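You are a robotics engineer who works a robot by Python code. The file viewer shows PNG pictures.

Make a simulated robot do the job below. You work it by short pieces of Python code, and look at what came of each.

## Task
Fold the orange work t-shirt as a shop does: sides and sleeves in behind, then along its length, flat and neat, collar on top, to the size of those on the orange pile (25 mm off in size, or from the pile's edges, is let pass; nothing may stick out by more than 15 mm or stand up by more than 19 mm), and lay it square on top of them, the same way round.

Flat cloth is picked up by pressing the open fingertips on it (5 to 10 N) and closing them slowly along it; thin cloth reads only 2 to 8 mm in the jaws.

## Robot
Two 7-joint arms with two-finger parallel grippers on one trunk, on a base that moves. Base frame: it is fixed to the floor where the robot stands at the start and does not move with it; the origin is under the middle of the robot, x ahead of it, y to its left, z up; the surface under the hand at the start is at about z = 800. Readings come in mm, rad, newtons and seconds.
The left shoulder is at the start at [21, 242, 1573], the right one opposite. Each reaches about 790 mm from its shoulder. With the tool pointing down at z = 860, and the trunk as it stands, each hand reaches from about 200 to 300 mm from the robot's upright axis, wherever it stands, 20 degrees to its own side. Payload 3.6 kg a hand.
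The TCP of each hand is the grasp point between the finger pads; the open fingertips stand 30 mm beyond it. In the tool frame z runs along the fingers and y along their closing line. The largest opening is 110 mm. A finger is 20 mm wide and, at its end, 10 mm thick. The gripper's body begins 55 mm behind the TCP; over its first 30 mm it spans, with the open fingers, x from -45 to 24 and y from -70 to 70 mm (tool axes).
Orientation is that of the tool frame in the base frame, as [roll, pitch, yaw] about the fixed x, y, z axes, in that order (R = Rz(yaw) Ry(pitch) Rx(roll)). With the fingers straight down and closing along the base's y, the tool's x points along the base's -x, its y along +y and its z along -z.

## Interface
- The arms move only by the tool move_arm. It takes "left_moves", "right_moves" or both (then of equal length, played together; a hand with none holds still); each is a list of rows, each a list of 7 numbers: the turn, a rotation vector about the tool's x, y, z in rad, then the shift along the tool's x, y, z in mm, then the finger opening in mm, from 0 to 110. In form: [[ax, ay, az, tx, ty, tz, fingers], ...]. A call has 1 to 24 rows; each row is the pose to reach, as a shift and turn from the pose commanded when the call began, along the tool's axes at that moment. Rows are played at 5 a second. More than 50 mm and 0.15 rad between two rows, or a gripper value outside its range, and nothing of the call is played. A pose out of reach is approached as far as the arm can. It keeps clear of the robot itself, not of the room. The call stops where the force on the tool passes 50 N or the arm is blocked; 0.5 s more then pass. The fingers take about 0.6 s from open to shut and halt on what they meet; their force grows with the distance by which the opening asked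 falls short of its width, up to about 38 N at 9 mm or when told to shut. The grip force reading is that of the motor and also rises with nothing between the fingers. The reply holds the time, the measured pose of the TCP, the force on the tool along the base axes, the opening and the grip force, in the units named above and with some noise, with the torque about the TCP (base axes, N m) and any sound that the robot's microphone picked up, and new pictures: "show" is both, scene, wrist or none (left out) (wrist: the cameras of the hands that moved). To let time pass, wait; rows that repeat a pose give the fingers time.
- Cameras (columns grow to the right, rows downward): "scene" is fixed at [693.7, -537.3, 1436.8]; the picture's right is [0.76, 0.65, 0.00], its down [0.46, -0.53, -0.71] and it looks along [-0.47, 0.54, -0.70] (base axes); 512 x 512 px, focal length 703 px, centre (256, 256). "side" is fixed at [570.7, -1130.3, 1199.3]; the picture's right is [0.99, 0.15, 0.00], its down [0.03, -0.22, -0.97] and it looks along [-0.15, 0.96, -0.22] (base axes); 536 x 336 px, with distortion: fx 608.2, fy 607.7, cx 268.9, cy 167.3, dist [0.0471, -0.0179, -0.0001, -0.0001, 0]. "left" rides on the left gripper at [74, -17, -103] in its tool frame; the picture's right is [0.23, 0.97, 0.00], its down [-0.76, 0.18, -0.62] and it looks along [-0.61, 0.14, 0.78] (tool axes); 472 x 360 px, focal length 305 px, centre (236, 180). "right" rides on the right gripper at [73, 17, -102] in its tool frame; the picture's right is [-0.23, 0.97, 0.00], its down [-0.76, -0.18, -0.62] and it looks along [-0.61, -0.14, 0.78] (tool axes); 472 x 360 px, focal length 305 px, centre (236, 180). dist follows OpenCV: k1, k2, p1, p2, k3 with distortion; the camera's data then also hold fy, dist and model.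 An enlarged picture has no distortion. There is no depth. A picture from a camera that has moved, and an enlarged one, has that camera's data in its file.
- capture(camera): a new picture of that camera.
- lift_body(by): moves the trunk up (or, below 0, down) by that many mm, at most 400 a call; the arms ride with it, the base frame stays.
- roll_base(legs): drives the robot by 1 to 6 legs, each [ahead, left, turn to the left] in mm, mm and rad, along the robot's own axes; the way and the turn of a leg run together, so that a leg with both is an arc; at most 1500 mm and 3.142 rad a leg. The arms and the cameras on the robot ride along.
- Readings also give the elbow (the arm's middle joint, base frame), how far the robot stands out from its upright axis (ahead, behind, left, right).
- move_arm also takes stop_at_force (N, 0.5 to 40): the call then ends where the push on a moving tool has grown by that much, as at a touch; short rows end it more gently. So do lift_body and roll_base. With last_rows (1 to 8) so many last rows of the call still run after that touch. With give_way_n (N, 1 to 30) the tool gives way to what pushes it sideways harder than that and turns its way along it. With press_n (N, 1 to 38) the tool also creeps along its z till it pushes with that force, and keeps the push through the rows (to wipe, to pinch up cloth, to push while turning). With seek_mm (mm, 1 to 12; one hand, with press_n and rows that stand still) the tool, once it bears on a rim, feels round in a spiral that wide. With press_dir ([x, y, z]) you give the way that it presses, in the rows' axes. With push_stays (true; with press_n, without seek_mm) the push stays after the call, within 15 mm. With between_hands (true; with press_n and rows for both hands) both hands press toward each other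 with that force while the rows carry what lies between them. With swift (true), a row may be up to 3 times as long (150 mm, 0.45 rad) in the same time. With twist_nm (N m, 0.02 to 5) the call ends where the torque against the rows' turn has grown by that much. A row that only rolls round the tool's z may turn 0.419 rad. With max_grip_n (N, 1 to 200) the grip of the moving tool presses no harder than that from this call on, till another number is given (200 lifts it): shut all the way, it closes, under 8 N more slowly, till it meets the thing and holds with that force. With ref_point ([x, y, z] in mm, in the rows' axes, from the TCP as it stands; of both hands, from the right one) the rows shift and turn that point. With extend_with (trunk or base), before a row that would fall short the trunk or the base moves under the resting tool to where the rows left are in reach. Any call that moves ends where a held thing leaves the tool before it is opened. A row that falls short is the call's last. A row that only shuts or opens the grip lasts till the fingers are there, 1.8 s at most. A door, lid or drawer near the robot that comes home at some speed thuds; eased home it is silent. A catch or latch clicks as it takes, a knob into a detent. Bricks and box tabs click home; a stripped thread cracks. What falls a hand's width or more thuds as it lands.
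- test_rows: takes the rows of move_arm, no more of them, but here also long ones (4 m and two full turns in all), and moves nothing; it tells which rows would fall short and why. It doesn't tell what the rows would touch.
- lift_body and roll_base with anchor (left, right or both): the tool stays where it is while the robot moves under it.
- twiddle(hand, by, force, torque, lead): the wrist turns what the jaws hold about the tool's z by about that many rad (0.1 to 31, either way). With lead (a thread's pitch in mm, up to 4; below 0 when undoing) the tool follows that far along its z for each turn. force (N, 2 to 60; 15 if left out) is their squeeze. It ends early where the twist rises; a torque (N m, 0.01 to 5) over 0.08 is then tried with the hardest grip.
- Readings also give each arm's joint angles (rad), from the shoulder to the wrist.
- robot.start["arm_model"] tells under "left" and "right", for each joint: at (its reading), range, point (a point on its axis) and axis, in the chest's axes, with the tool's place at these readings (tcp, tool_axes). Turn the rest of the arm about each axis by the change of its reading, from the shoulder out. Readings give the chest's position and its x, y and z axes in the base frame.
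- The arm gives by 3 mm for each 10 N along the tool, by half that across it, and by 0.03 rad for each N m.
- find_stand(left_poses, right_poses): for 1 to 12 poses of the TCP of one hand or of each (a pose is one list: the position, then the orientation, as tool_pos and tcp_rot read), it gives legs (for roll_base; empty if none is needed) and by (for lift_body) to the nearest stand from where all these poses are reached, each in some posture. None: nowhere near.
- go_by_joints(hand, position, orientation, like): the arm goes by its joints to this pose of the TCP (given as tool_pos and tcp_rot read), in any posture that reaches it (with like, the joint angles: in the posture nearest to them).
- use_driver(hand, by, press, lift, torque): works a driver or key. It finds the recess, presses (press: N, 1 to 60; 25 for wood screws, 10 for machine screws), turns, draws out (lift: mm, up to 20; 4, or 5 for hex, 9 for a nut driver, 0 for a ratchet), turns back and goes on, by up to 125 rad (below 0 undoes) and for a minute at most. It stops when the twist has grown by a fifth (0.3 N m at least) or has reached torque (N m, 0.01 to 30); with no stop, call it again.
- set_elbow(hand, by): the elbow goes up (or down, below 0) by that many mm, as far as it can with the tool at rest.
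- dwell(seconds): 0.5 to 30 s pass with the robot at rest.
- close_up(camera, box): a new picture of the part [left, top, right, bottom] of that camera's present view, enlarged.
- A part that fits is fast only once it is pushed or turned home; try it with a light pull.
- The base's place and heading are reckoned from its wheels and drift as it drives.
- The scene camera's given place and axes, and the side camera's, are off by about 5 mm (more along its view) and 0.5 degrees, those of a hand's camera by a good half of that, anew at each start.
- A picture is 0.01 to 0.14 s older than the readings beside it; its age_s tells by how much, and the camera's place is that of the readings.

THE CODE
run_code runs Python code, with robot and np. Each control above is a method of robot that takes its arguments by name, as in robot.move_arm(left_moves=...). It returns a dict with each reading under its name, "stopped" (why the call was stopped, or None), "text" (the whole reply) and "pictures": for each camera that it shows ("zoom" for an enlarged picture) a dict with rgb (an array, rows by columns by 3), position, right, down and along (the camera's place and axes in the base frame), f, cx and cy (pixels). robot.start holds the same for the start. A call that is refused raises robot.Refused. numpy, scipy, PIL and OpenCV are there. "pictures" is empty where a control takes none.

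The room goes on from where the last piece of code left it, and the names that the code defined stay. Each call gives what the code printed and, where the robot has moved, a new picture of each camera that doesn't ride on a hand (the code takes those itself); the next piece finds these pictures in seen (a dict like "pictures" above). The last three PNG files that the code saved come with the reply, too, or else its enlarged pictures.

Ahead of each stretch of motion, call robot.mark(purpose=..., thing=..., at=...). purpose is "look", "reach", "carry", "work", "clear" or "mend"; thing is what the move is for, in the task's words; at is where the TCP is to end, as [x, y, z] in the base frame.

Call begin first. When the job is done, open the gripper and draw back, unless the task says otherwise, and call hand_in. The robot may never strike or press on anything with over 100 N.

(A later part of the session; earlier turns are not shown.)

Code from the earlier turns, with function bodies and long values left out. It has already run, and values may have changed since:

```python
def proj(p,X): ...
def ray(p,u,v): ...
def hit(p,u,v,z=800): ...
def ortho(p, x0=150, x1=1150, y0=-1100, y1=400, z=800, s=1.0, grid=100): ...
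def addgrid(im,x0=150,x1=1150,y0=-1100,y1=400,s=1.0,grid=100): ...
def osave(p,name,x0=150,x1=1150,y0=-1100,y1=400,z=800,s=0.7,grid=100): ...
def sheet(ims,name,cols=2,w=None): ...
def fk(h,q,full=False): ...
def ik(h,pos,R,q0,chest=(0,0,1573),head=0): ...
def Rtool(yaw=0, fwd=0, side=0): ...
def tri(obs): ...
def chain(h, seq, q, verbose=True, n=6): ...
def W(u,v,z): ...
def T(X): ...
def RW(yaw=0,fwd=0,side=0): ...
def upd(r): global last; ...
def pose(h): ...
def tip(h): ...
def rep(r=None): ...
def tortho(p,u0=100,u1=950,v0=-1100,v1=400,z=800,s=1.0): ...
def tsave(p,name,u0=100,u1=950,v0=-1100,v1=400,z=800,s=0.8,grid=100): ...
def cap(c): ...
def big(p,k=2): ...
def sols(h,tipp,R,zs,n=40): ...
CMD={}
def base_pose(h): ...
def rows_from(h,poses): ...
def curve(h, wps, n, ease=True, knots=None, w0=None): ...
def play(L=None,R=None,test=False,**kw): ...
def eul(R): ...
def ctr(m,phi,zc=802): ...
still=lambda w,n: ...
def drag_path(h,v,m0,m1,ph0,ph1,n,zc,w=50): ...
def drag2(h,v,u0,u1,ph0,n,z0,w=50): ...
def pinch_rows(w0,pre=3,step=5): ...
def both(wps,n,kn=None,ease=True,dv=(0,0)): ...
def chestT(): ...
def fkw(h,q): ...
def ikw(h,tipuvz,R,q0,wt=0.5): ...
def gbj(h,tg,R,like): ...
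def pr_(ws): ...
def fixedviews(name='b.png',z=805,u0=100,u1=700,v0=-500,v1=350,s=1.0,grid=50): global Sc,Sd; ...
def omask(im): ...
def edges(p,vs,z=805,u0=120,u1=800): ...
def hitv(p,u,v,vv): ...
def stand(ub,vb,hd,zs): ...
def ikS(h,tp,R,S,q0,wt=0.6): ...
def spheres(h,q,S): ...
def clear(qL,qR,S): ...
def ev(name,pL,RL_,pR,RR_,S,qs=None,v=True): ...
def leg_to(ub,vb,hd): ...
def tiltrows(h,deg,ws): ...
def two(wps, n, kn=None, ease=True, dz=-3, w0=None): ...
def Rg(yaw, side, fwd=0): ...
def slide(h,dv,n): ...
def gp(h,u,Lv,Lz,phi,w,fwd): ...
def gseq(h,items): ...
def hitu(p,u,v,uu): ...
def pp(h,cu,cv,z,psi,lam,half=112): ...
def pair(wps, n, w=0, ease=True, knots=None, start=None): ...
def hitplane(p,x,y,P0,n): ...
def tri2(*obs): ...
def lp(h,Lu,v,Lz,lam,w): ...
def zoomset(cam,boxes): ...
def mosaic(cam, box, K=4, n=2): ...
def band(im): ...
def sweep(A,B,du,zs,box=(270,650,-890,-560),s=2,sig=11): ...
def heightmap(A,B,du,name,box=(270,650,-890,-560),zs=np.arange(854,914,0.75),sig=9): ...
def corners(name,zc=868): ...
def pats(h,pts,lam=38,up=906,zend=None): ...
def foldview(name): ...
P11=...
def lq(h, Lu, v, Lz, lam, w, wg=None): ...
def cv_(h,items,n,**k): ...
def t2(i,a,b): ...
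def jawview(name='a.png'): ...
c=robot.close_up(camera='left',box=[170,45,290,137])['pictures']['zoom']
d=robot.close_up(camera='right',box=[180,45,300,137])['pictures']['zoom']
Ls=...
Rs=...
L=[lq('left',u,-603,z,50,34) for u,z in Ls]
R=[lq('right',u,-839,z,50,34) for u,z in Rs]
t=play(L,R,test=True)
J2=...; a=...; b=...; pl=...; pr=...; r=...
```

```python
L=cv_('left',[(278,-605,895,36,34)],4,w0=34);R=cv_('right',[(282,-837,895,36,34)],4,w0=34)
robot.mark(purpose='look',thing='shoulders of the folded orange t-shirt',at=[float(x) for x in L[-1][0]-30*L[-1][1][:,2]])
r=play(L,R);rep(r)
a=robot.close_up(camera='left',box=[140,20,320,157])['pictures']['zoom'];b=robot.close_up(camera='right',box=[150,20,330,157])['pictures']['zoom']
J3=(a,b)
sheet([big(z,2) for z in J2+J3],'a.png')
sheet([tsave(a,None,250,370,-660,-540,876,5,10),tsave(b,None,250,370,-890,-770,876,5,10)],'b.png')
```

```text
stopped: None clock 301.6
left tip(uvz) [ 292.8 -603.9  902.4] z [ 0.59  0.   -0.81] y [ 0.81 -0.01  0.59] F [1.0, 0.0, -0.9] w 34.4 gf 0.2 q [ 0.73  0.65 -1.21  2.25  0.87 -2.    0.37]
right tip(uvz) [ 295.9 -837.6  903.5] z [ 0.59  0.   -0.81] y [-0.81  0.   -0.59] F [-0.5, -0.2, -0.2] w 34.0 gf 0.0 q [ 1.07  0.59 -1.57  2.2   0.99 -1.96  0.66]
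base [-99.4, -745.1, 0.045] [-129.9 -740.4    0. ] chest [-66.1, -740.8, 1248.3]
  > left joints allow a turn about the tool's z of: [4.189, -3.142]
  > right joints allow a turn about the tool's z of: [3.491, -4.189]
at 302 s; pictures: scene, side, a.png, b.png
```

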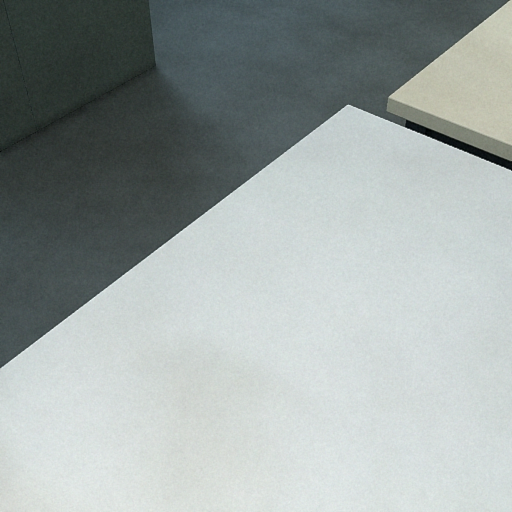

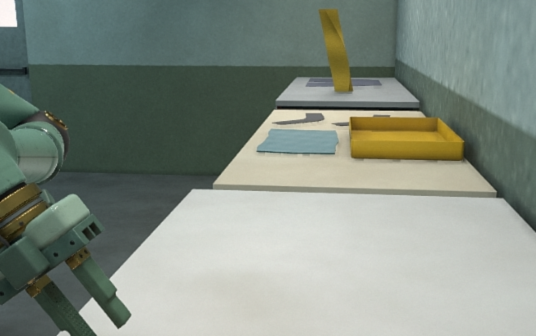

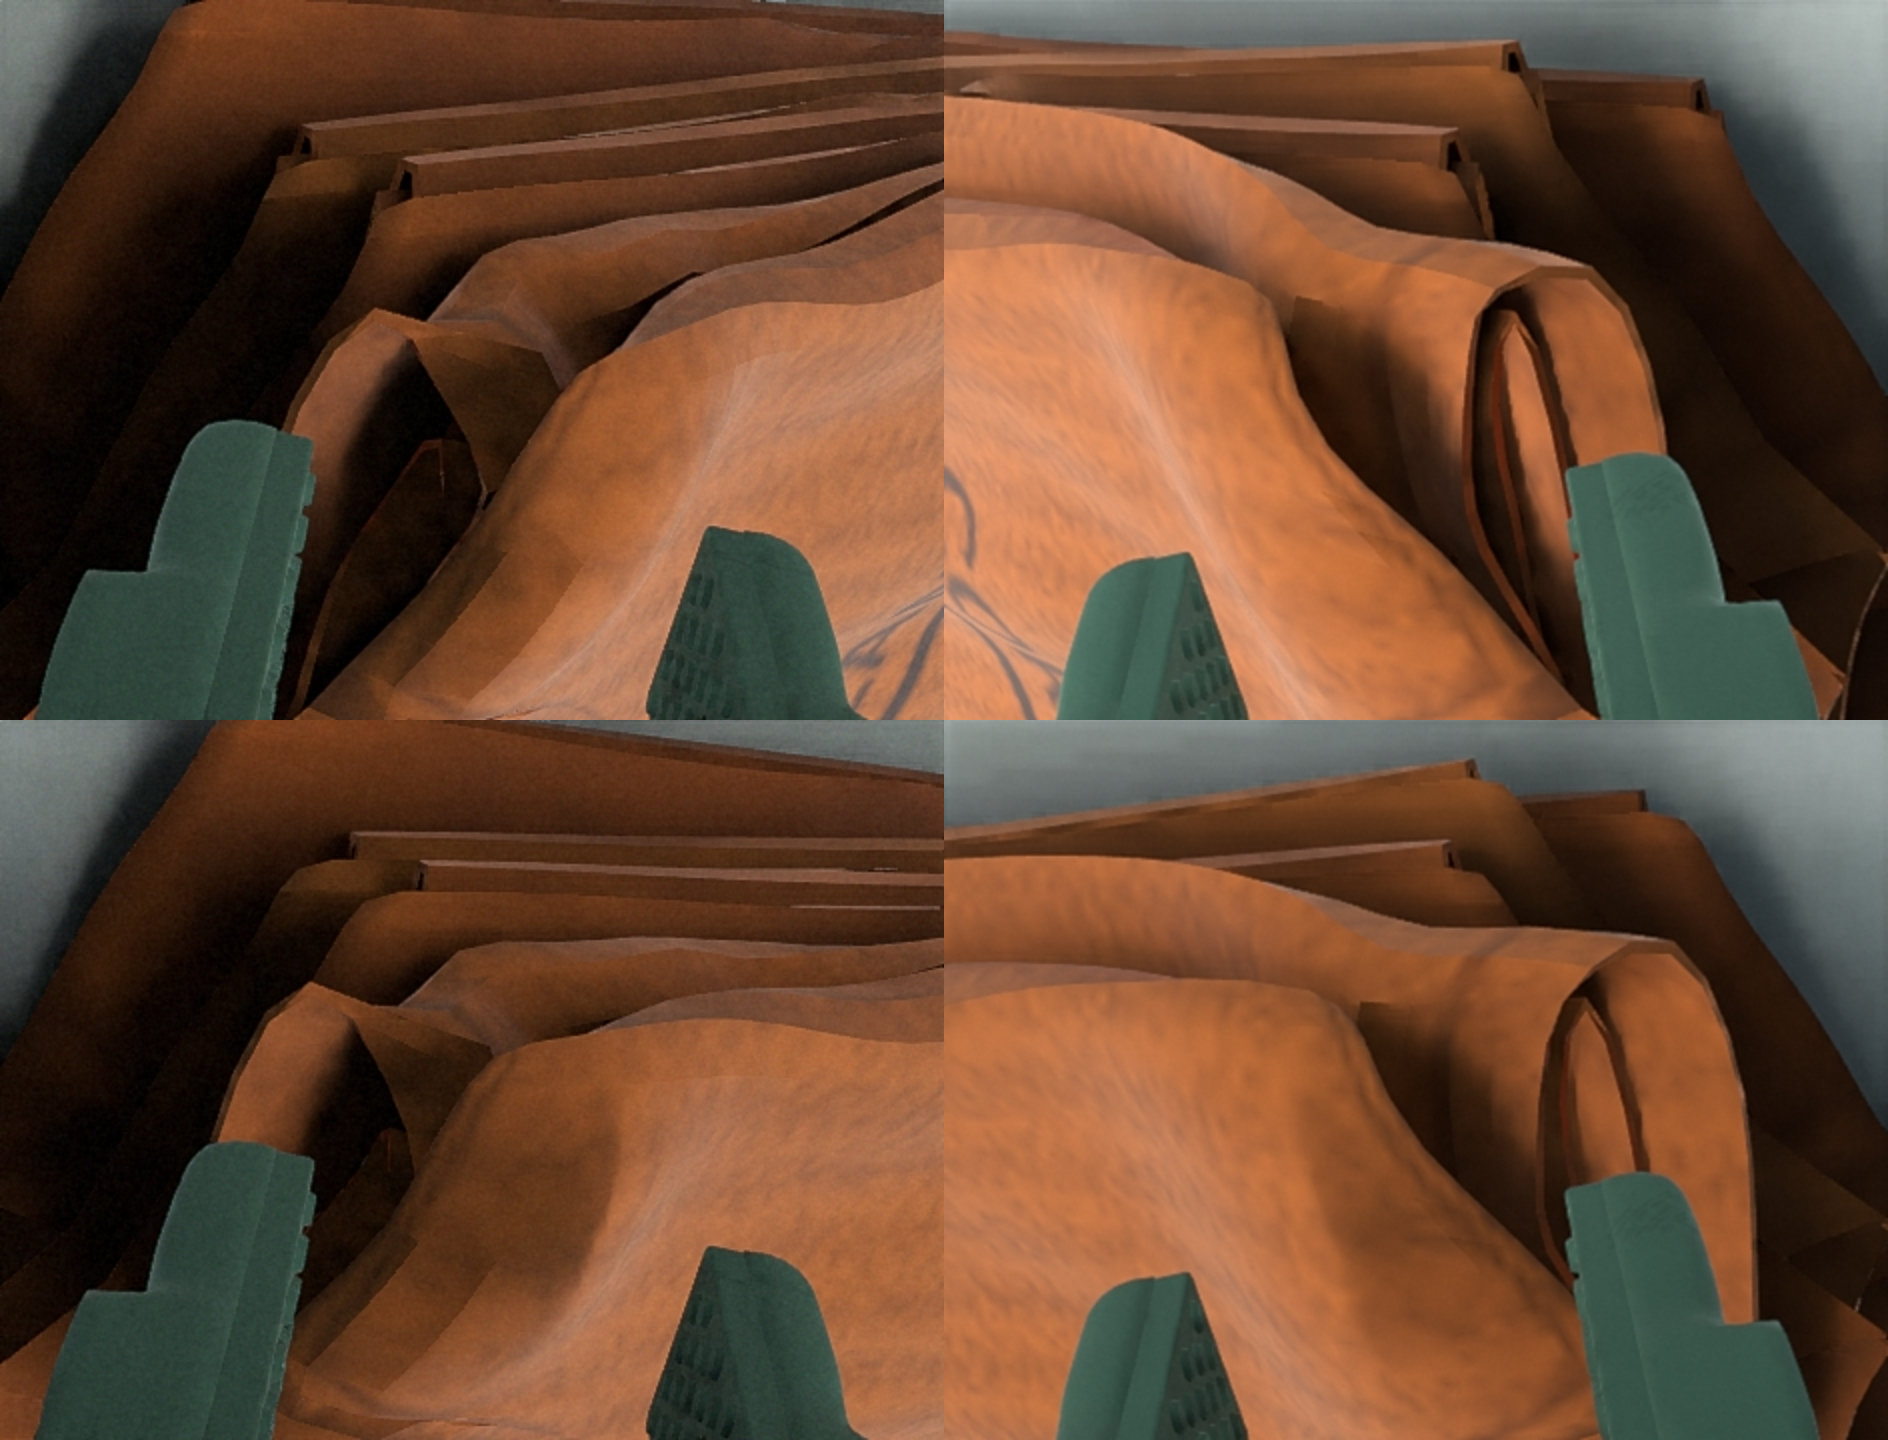

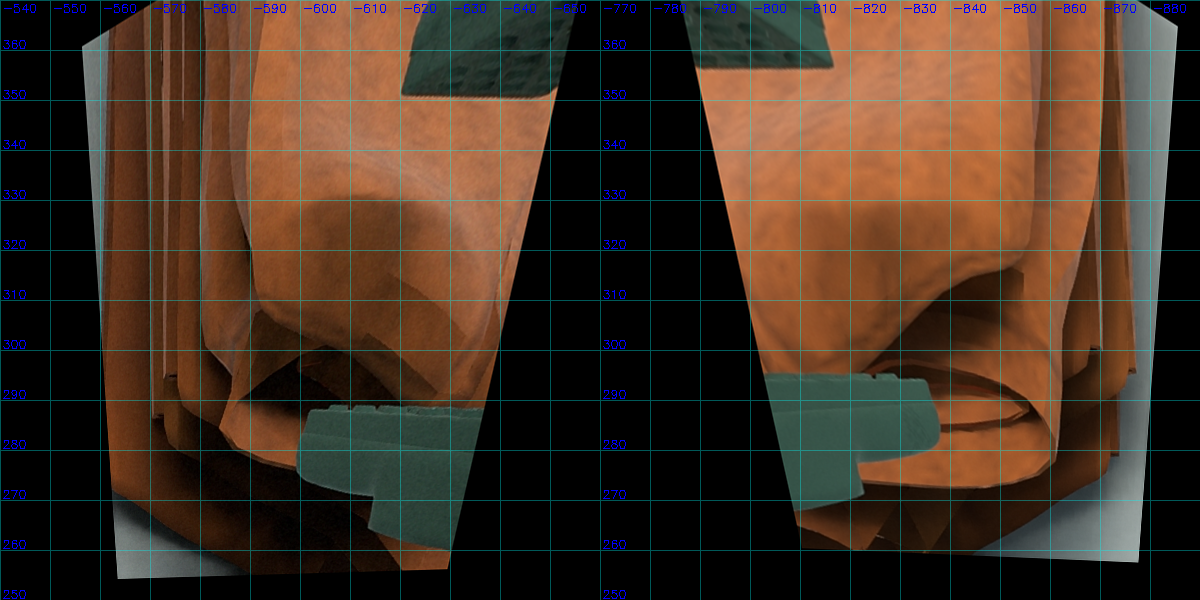

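```python
def t2(i,a,b,A=None,B=None):
    A=J2 if A is None else A;B=J3 if B is None else B
    ox=0 if i==0 else 944
    return tri2((A[i],(a[0]-ox)/2,a[1]/2),(B[i],(b[0]-ox)/2,(b[1]-720)/2))
for nm,i,a,b in (('L hem corner',0,(377,310),(314,984)),('L lip start',0,(412,338),(355,1018)),('L lip top',0,(486,497),(413,1185)),('L inner tip',0,(440,443),(388,1132)),
  ('L hump',0,(545,352),(490,1045)),('L sh corner',0,(590,368),(497,1060)),('L sh facet',0,(505,550),(415,1240)),('L sh facet2',0,(585,565),(492,1268)),('L crest',0,(735,365),(640,1085)),('L bottom lip',0,(325,350),(268,1022)),
  ('R hem corner',1,(1592,268),(1672,940)),('R lip',1,(1537,268),(1630,940)),('R lip2',1,(1477,318),(1563,995)),('R lip3',1,(1470,480),(1540,1150)),('R inner tip',1,(1510,312),(1587,1003)),('R bottom lip',1,(1660,420),(1748,1110)),
  ('R sh corner',1,(1272,300),(1350,1015)),('R sh 2',1,(1325,440),(1420,1150)),('R facet',1,(1295,298),(1360,1003)),('R sh3',1,(1432,548),(1517,1250))):
    print(nm,t2(i,a,b))
```

```text
L hem corner (array([ 291.6, -588.2,  866. ]), [0.0, 0.0])
L lip start (array([ 296.2, -591.3,  867.5]), [0.0, 0.0])
L lip top (array([ 298.1, -603.8,  879.8]), [0.0, 0.0])
L inner tip (array([ 300.9, -602.7,  870.4]), [0.0, 0.0])
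L hump (array([ 306.7, -590.4,  876.8]), [0.0, 0.0])
L sh corner (array([ 298.8, -586.4,  887.5]), [0.4, 0.4])
L sh facet (array([ 295. , -606.3,  885.8]), [0.2, 0.2])
L sh facet2 (array([ 299.9, -606.1,  892.7]), [0.4, 0.4])
L crest (array([ 307.5, -583.8,  898.1]), [1.1, 1.1])
L bottom lip (array([ 289.4, -593.7,  862.1]), [0.0, 0.0])
R hem corner (array([ 288.7, -853.9,  858. ]), [0.0, 0.0])
R lip (array([ 289.5, -856.4,  864.3]), [0.0, 0.0])
R lip2 (array([ 295.8, -852.1,  868. ]), [0.2, 0.2])
R lip3 (array([ 300.8, -834.4,  869.6]), [1.3, 1.3])
R inner tip (array([ 296.6, -849.8,  863. ]), [0.4, 0.4])
R bottom lip (array([ 282.6, -836.9,  857.5]), [1.2, 1.2])
R sh corner (array([ 313.1, -856. ,  880.6]), [0.6, 0.6])
R sh 2 (array([ 305.7, -843. ,  883.5]), [0.5, 0.5])
R facet (array([ 315. , -854.9,  876.6]), [0.1, 0.1])
R sh3 (array([ 301.9, -827.2,  876. ]), [0.2, 0.2])
at 302 s; pictures: none, as the robot has not moved
```

```python
Rs=[(283,-839,892,39,32),(285,-842,887,43,30),(289,-845,882.5,47,28),(294,-846,880,50,28),(299,-846,879,50,28),(304,-846,878.5,50,28),(308,-846,878.5,50,28),(311,-846,878.5,50,28)]
R=[lq('right',*a) for a in Rs]
L=curve('left',[((312,-603,918),RW(-90,24,0),18),((333,-603,912),RW(-90,12,0),5)],8,w0=34)
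robot.mark(purpose='mend',thing='right shoulder of the folded orange t-shirt',at=[float(x) for x in R[-1][0]-30*R[-1][1][:,2]])
t=play(L,R,test=True)
if 'short' not in t['text']:
    r=play(L,R);rep(r)
    a=robot.close_up(camera='left',box=[120,20,320,172])['pictures']['zoom'];b=robot.close_up(camera='right',box=[180,60,300,152])['pictures']['zoom']
    sheet([big(a,2),big(b,2)],'a.png');J4=(a,b)
```

```text
every row is in reach
stopped: None clock 303.7
left tip(uvz) [ 332.5 -602.4  913.2] z [ 0.21 -0.   -0.98] y [0.98 0.   0.21] F [0.7, 0.3, -0.5] w 5.0 gf 0.0 q [ 0.95  0.54 -1.07  1.9   1.56 -2.13  0.26]
right tip(uvz) [ 320.  -846.6  888.2] z [ 0.77  0.   -0.64] y [-0.64 -0.   -0.77] F [-0.5, -0.1, 0.1] w 28.1 gf 0.1 q [ 1.01  0.61 -1.68  2.14  0.56 -1.86  0.69]
base [-99.4, -745.1, 0.045] [-129.9 -740.4    0. ] chest [-66.2, -740.7, 1248.4]
  > left joints allow a turn about the tool's z of: [3.142, -2.618]
  > right joints allow a turn about the tool's z of: [3.665, -4.363]
at 304 s; pictures: scene, side, a.png
```

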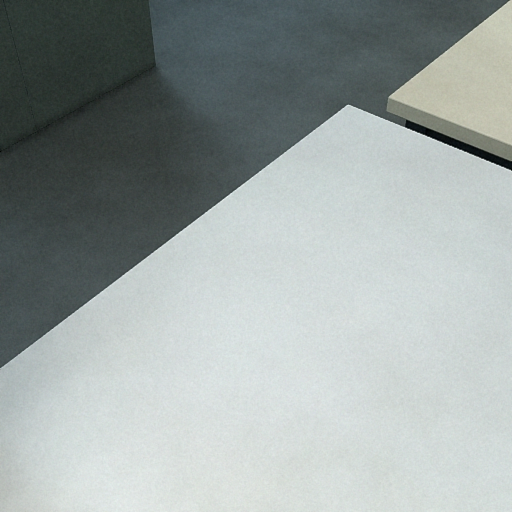

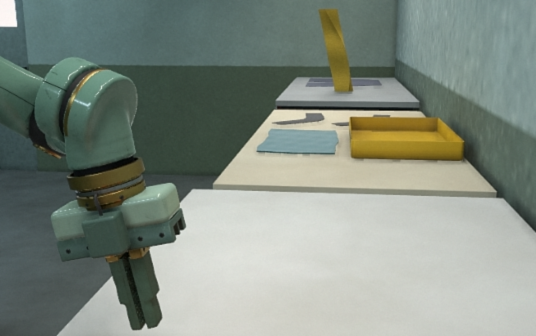

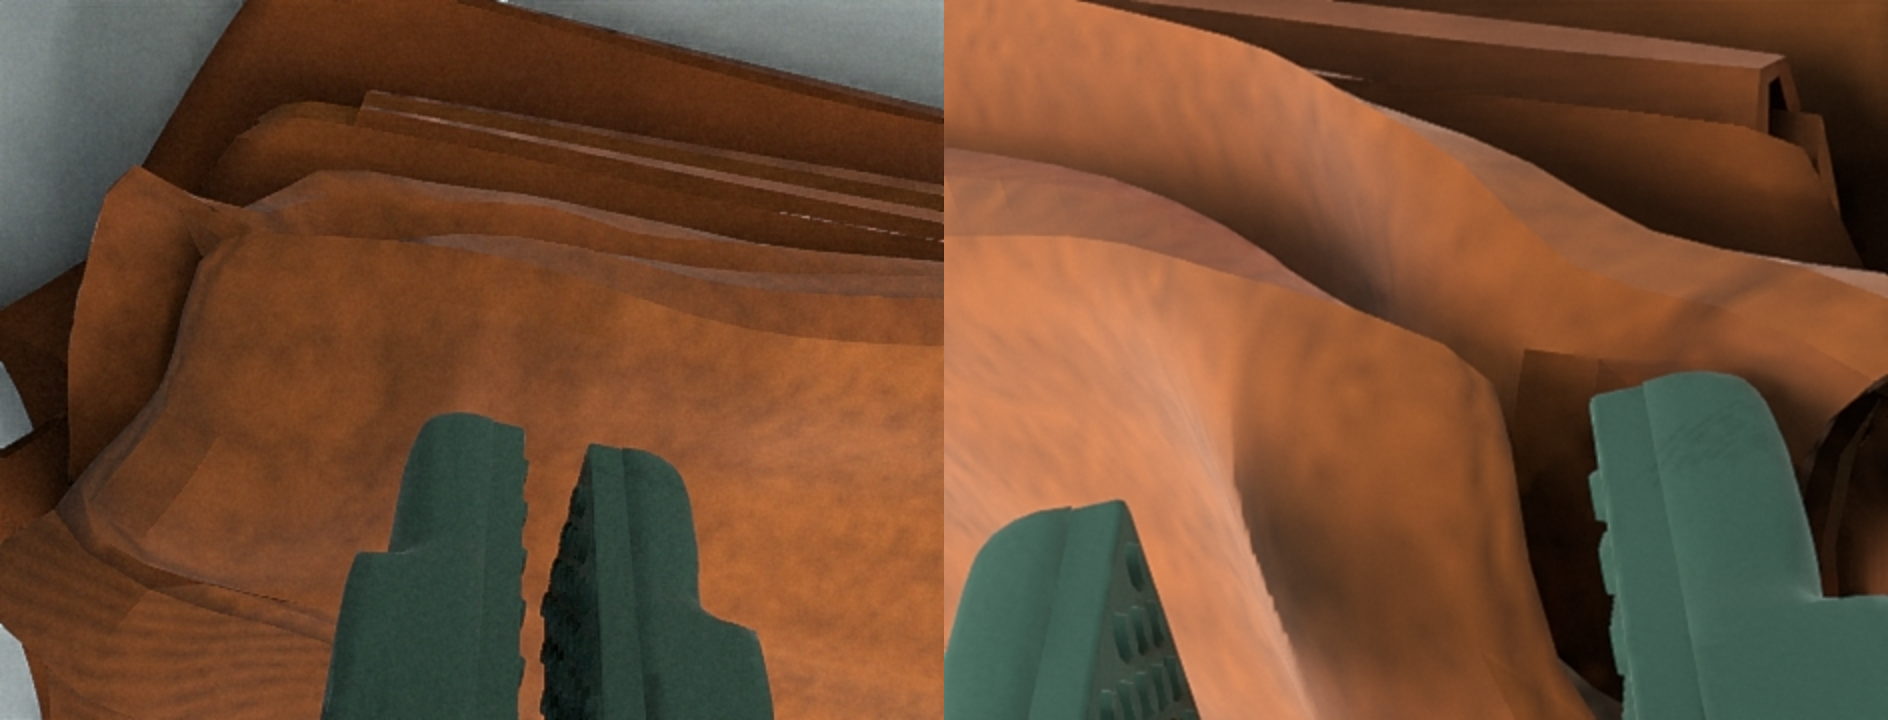

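```python
def onv(p,x,y,v):
    return T(hitplane(p,x,y,W(0,v,0),W(0,1,0)-W(0,0,0))).round(1)
b=J4[1]
for nm,(x,y),v in(('corner',(1485,380),-856),('corner',(1445,345),-856),('edge',(1525,560),-843),('edge',(1560,660),-836),('facet',(1525,350),-855),('pad tip',(1592,400),-856),('crest',(1235,480),-848),('lip',(1850,415),-852)):
    print(nm,onv(b,(x-944)/2,y/2,v))
print(tri2((J3[1],(1360-944)/2,(1003-720)/2),(b,(1525-944)/2,350/2)),tri2((J3[1],(1350-944)/2,(1015-720)/2),(b,(1485-944)/2,380/2)))
```

```text
corner [ 316.2 -856.   879.9]
corner [ 322.4 -856.   877.7]
edge [ 316.5 -843.   879.6]
edge [ 314.8 -836.   879.9]
facet [ 318.5 -855.   874.6]
pad tip [ 307.9 -856.   878.7]
crest [ 335.7 -848.   887.6]
lip [ 297.9 -852.   868. ]
(array([ 316.7, -854.9,  875.4]), [0.9, 0.9]) (array([ 313.1, -856.5,  881.4]), [1.1, 1.1])
at 304 s; pictures: none, as the robot has not moved
```

```python
R=curve('right',[((308,-845,905),RW(90,44,0),28),((318,-840,925),RW(50,20,0),30),((338,-835,908),RW(0,0,0),30)],16,w0=28)
L=curve('left',[((348,-603,900),RW(-90,0,0),5)],16)
robot.mark(purpose='mend',thing='right shoulder of the folded orange t-shirt',at=[float(x) for x in W(338,-835,898)])
t=play(L,R,test=True)
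if 'short' not in t['text']:
    r=play(L,R);rep(r)
    pl=cap('left');pr=cap('right');sheet([big(pl,2),big(pr,2)],'a.png')
    b=robot.close_up(camera='right',box=[130,0,370,183])['pictures']['zoom']
    tsave(b,'b.png',260,380,-890,-770,882,6,10)
```

```text
every row is in reach
stopped: None clock 307.4
left tip(uvz) [ 347.6 -602.6  900.3] z [-0. -0. -1.] y [ 1. -0. -0.] F [0.3, 0.4, -0.6] w 5.0 gf 0.1 q [ 1.03  0.45 -1.08  1.62  1.77 -2.17  0.16]
right tip(uvz) [ 338.4 -835.2  906.8] z [-0.  0. -1.] y [0. 1. 0.] F [-0.3, -0.1, 0.4] w 31.1 gf 0.1 q [ 1.17  0.43 -1.28  1.63  1.82 -2.04  1.8 ]
base [-99.4, -745.1, 0.045] [-129.9 -740.4    0. ] chest [-66.2, -740.7, 1249.0]
  > left joints allow a turn about the tool's z of: [3.316, -2.967]
  > right joints allow a turn about the tool's z of: [1.222, -5.061]
at 307 s; pictures: scene, side, a.png, b.png
```

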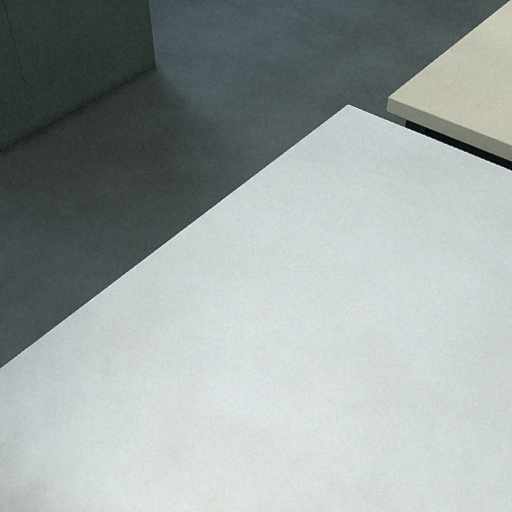

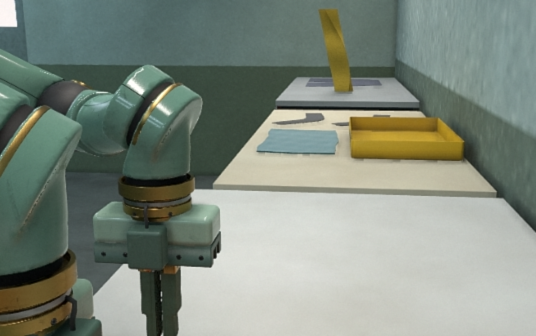

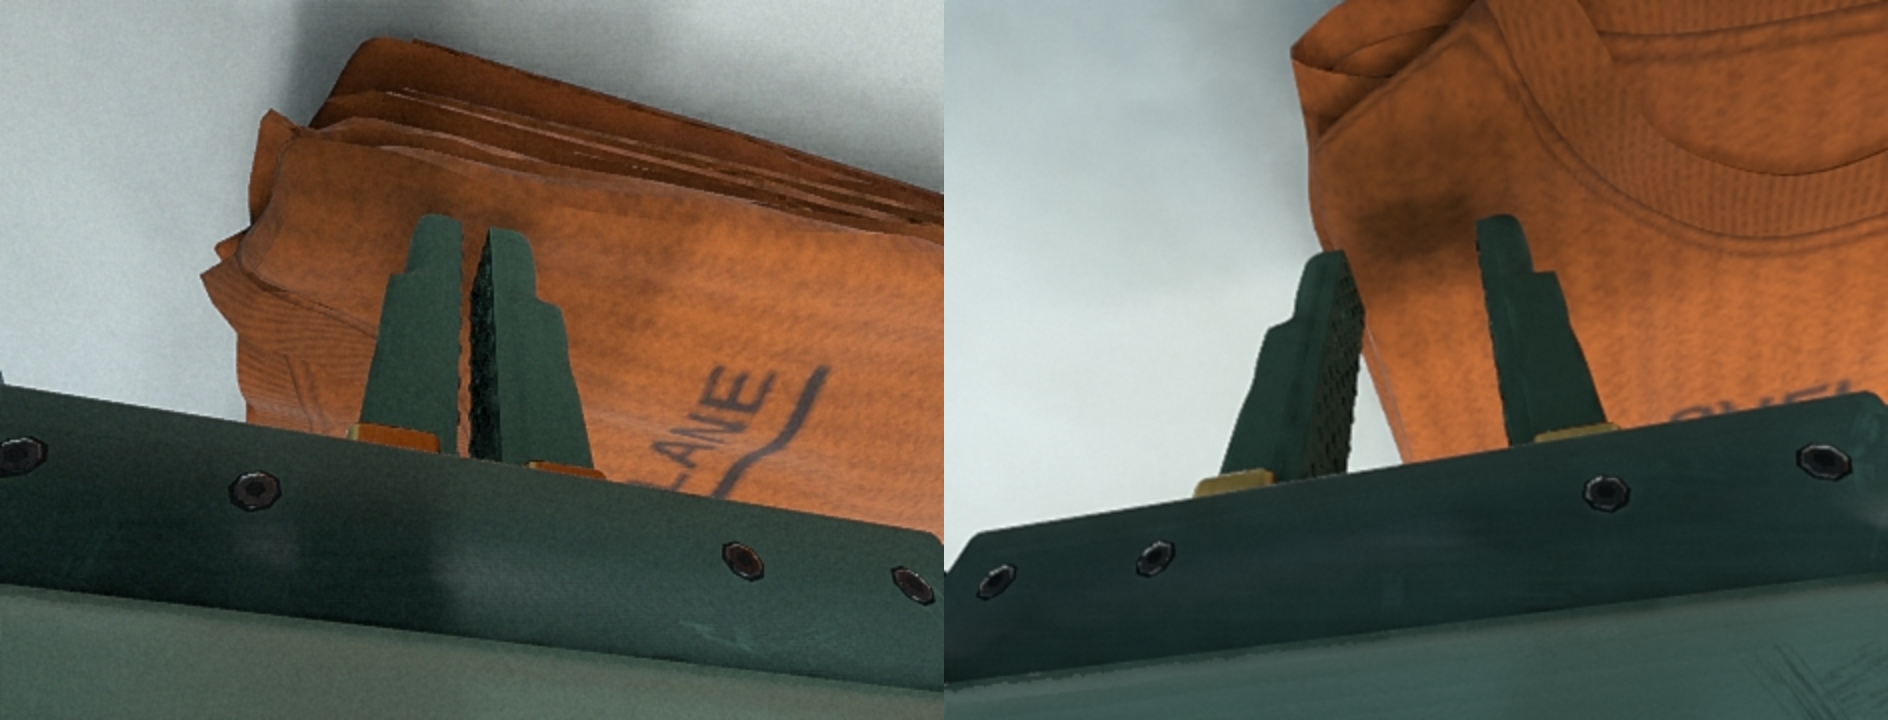

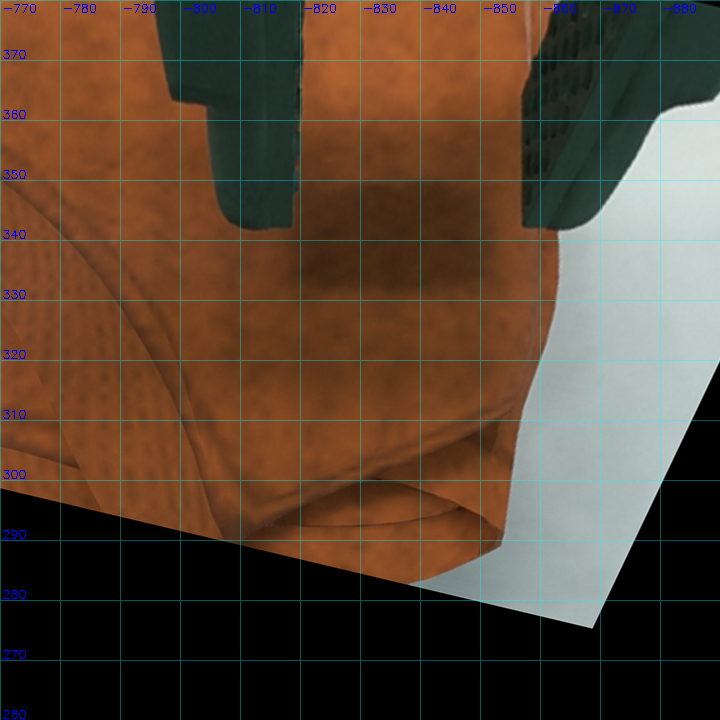

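```python
L=curve('left',[((348,-603,878),RW(-90,0,0),5),((348,-603,867),RW(-90,0,0),5)],6,ease=False)
R=curve('right',[((339,-833,877),RW(0,0,0),30),((339,-833,865),RW(0,0,0),30)],6,ease=False)
r=play(L,R,stop_at_force=3.5);CMD.clear();rep(r)
b0=robot.close_up(camera='right',box=[130,0,370,183])['pictures']['zoom']
r=upd(robot.move_arm(right_moves=pr_([30,30,30,26,22,18,14,10,6,2,0,0,0]),press_n=6));CMD.clear();rep(r)
b1=robot.close_up(camera='right',box=[130,0,370,183])['pictures']['zoom']
sheet([big(b0,2),big(b1,2)],'a.png')
```

```text
stopped: stopped in row 6 (right hand): the force on the tool changed by as much as was asked; the commanded pose now lies on the row's line, as far along as the tool got clock 309.9
left tip(uvz) [ 347.4 -602.6  870.5] z [ 0. -0. -1.] y [1. 0. 0.] F [0.1, 0.5, 0.9] w 5.0 gf 0.1 q [ 0.98  0.44 -1.07  1.57  1.67 -2.1   0.08]
right tip(uvz) [ 339.  -833.1  868.3] z [ 0.    0.01 -1.  ] y [0.   1.   0.01] F [-0.4, -0.2, 3.1] w 31.1 gf 0.0 q [ 1.08  0.4  -1.25  1.57  1.69 -1.98  1.72]
base [-99.5, -745.1, 0.045] [-130.  -740.4    0. ] chest [-66.5, -741.1, 1247.9]
  > left joints allow a turn about the tool's z of: [2.967, -2.967]
  > right joints allow a turn about the tool's z of: [1.222, -4.712]
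  > stopped in row 6 (right hand): the force on the tool changed by as much as was asked; the commanded pose now lies on the row's line, as far along as the tool got
stopped: None clock 312.6
left tip(uvz) [ 347.5 -602.7  870.5] z [-0. -0. -1.] y [ 1.  0. -0.] F [0.2, 0.1, 0.9] w 4.8 gf 0.0 q [ 0.98  0.44 -1.07  1.57  1.67 -2.1   0.08]
right tip(uvz) [ 338.9 -832.8  867.4] z [ 0.  0. -1.] y [0. 1. 0.] F [-0.1, 0.0, 5.6] w 3.8 gf 38.2 q [ 1.08  0.4  -1.26  1.57  1.68 -1.98  1.72]
base [-99.4, -745.1, 0.045] [-129.9 -740.4    0. ] chest [-66.4, -741.0, 1247.9]
  > right joints allow a turn about the tool's z of: [1.222, -4.712]
at 313 s; pictures: scene, side, a.png
```

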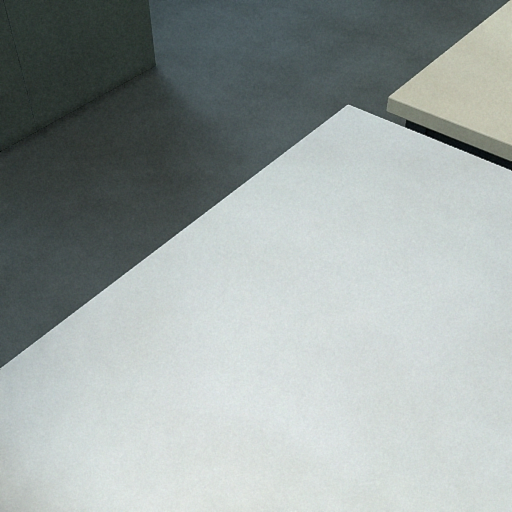

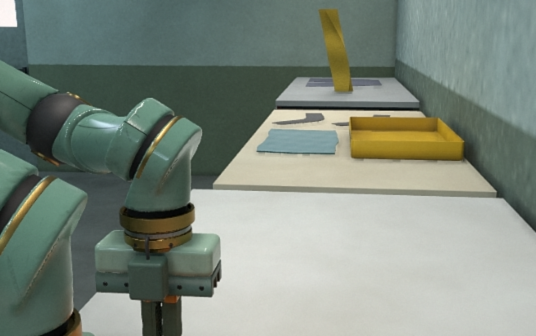

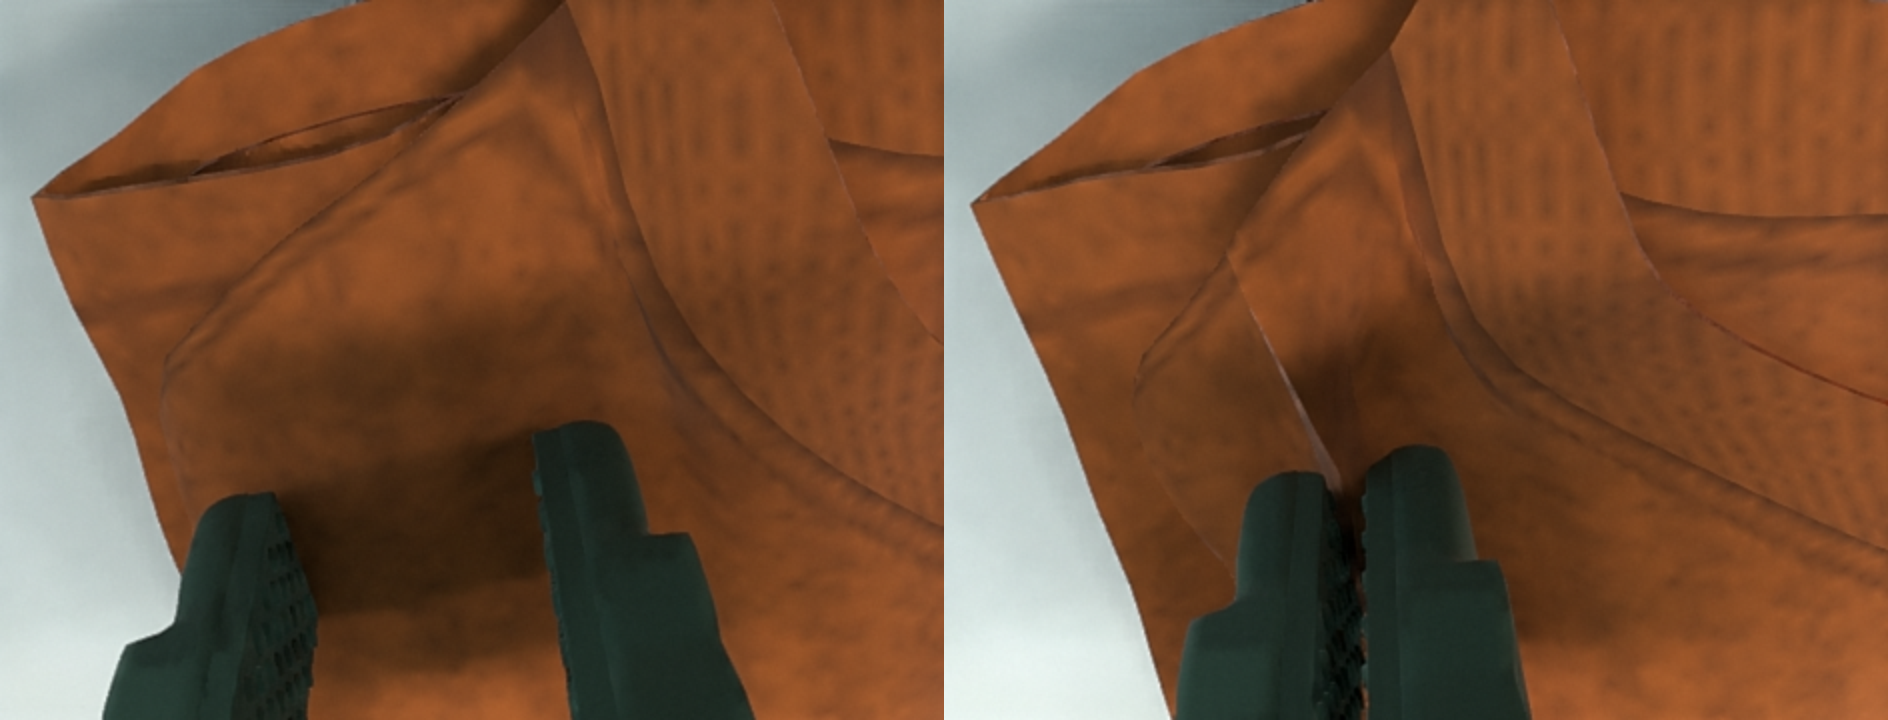

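```python
def rc(name,z=872):
    b=robot.close_up(camera='right',box=[110,0,350,183])['pictures']['zoom'];a=robot.close_up(camera='left',box=[90,15,320,190])['pictures']['zoom']
    sheet([tsave(a,None,250,370,-660,-540,868,5,10),tsave(b,None,250,370,-890,-770,z,5,10),big(b,1.27)],name,cols=3);return a,b
K0=rc('a.png',866)
L=curve('left',[((347.5,-602.7,869.3),RW(-90,0,0),5),((340,-602.7,869.3),RW(-90,0,0),5)],7,ease=False,knots=[.3,1])
R=curve('right',[((338,-833,882),RW(0,0,0),0),((327,-834,884),RW(0,0,0),0)],7,ease=False,knots=[.4,1])
robot.mark(purpose='mend',thing='right shoulder of the folded orange t-shirt',at=[float(x) for x in W(320,-835,899)])
r=play(L,R);rep(r)
K1=rc('b.png',866)
```

```text
stopped: None clock 314.5
left tip(uvz) [ 340.5 -603.1  869.7] z [ 0. -0. -1.] y [1. 0. 0.] F [1.7, -0.1, 1.5] w 4.8 gf 0.1 q [ 0.96  0.45 -1.08  1.61  1.67 -2.1   0.1 ]
right tip(uvz) [ 327.  -834.6  881.1] z [-0. -0. -1.] y [-0.  1. -0.] F [0.3, 0.7, 0.1] w 3.6 gf 37.6 q [ 1.11  0.43 -1.28  1.64  1.74 -2.01  1.79]
base [-99.4, -745.1, 0.045] [-129.9 -740.4    0. ] chest [-65.6, -740.8, 1247.9]
  > left joints allow a turn about the tool's z of: [3.142, -2.967]
  > right joints allow a turn about the tool's z of: [1.222, -4.887]
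at 314 s; pictures: scene, side, a.png, b.png
```

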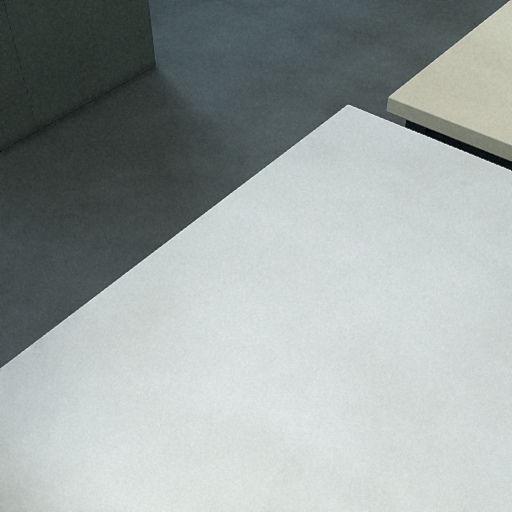

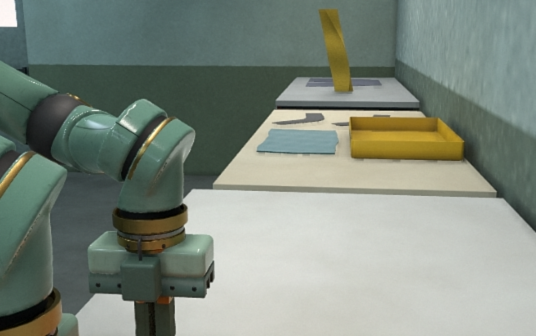

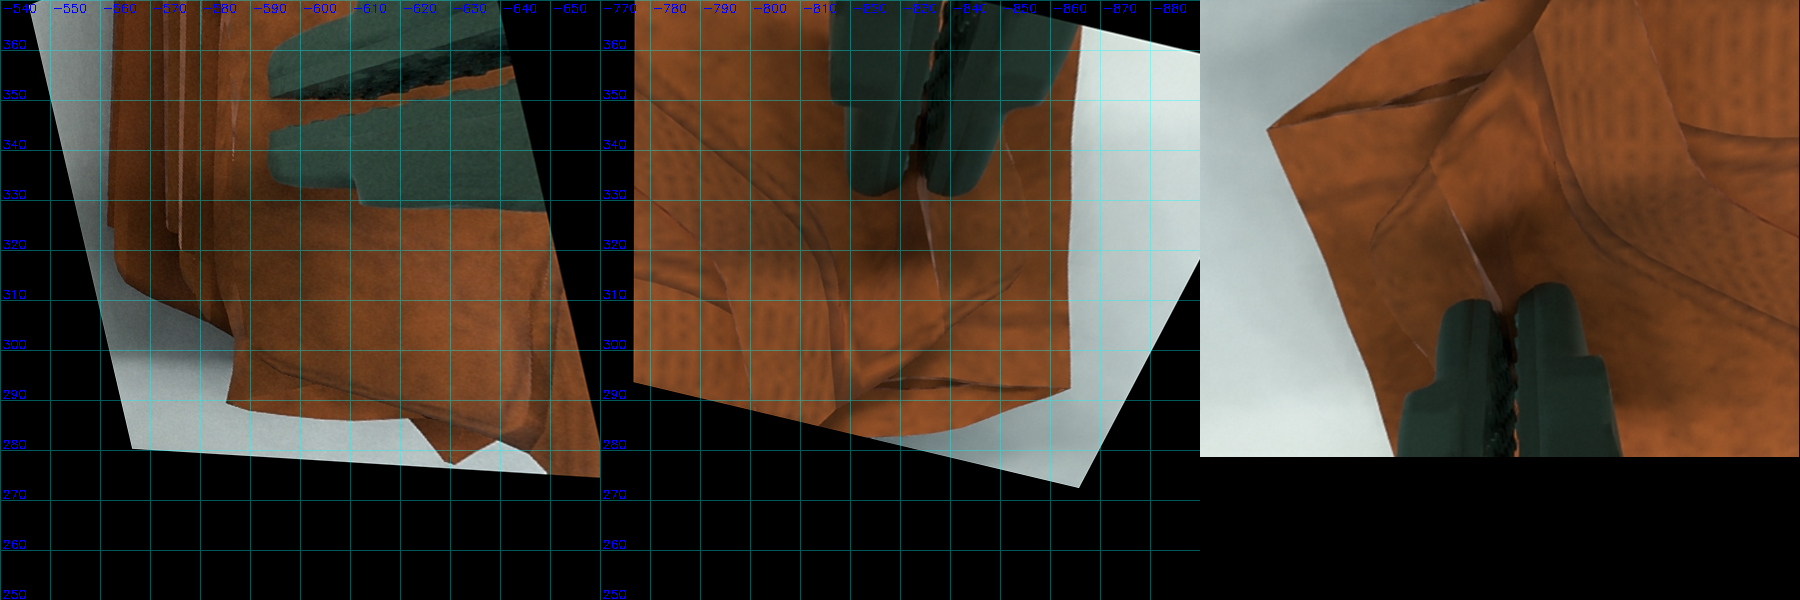

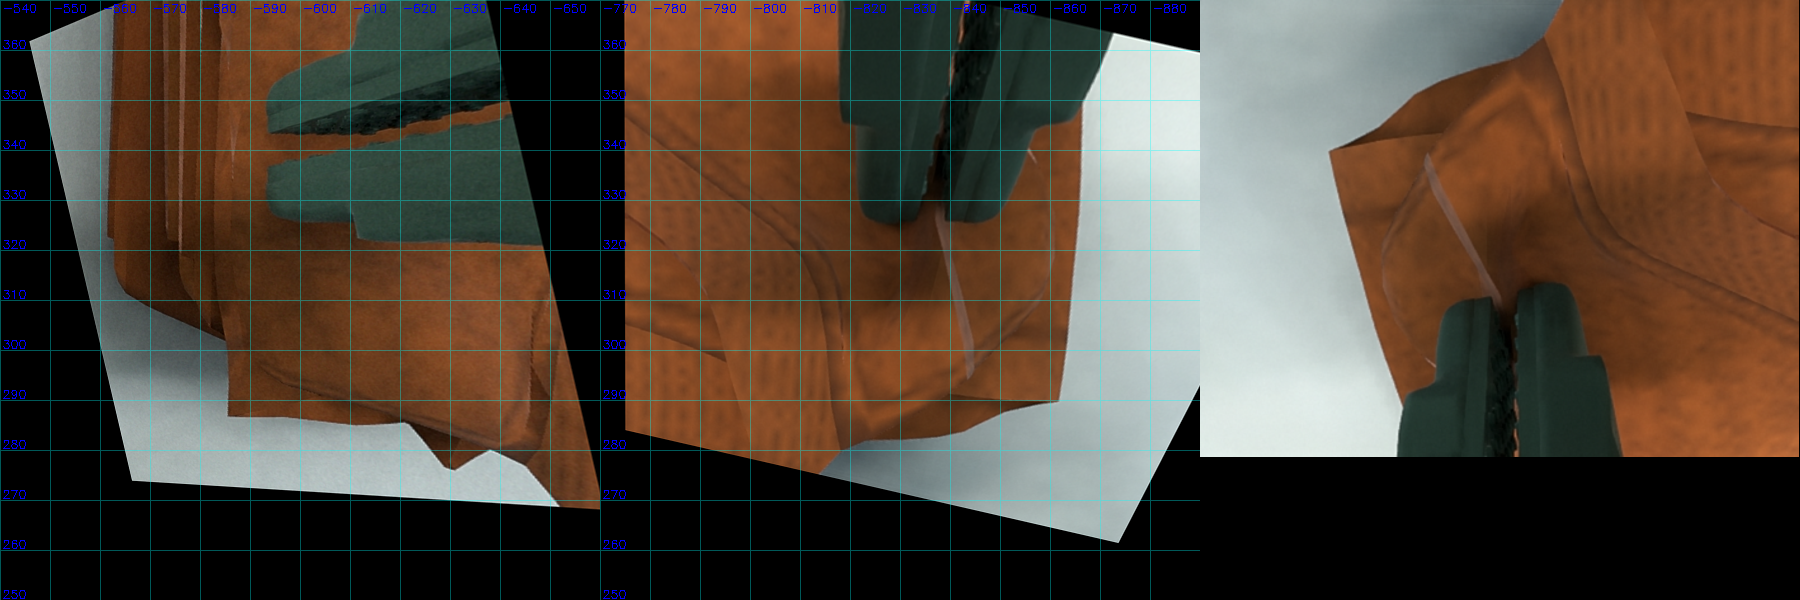

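```python
L=curve('left',[((331,-602.7,868.6),RW(-90,0,0),5)],6,ease=False)
R=curve('right',[((320,-835,883),RW(0,0,0),0),((318.5,-835.5,876),RW(0,0,0),0)],6,ease=False,knots=[.67,1])
r=play(L,R);rep(r)
K2=rc('b.png',868)
pl=cap('left');pr=cap('right');sheet([big(pl,2),big(pr,2)],'a.png')
```

```text
stopped: None clock 316.1
left tip(uvz) [ 331.6 -602.4  869. ] z [ 0. -0. -1.] y [1. 0. 0.] F [2.2, 0.1, 1.7] w 4.8 gf 0.0 q [ 0.96  0.47 -1.09  1.65  1.67 -2.11  0.13]
right tip(uvz) [ 318.9 -835.4  876.4] z [ 0.  0. -1.] y [-0.  1.  0.] F [0.8, 0.8, 0.2] w 3.6 gf 37.9 q [ 1.09  0.45 -1.28  1.68  1.72 -2.    1.8 ]
base [-99.4, -745.1, 0.045] [-129.9 -740.4    0. ] chest [-65.8, -740.9, 1247.9]
  > left joints allow a turn about the tool's z of: [3.142, -2.793]
  > right joints allow a turn about the tool's z of: [1.222, -4.887]
at 316 s; pictures: scene, side, b.png, a.png
```

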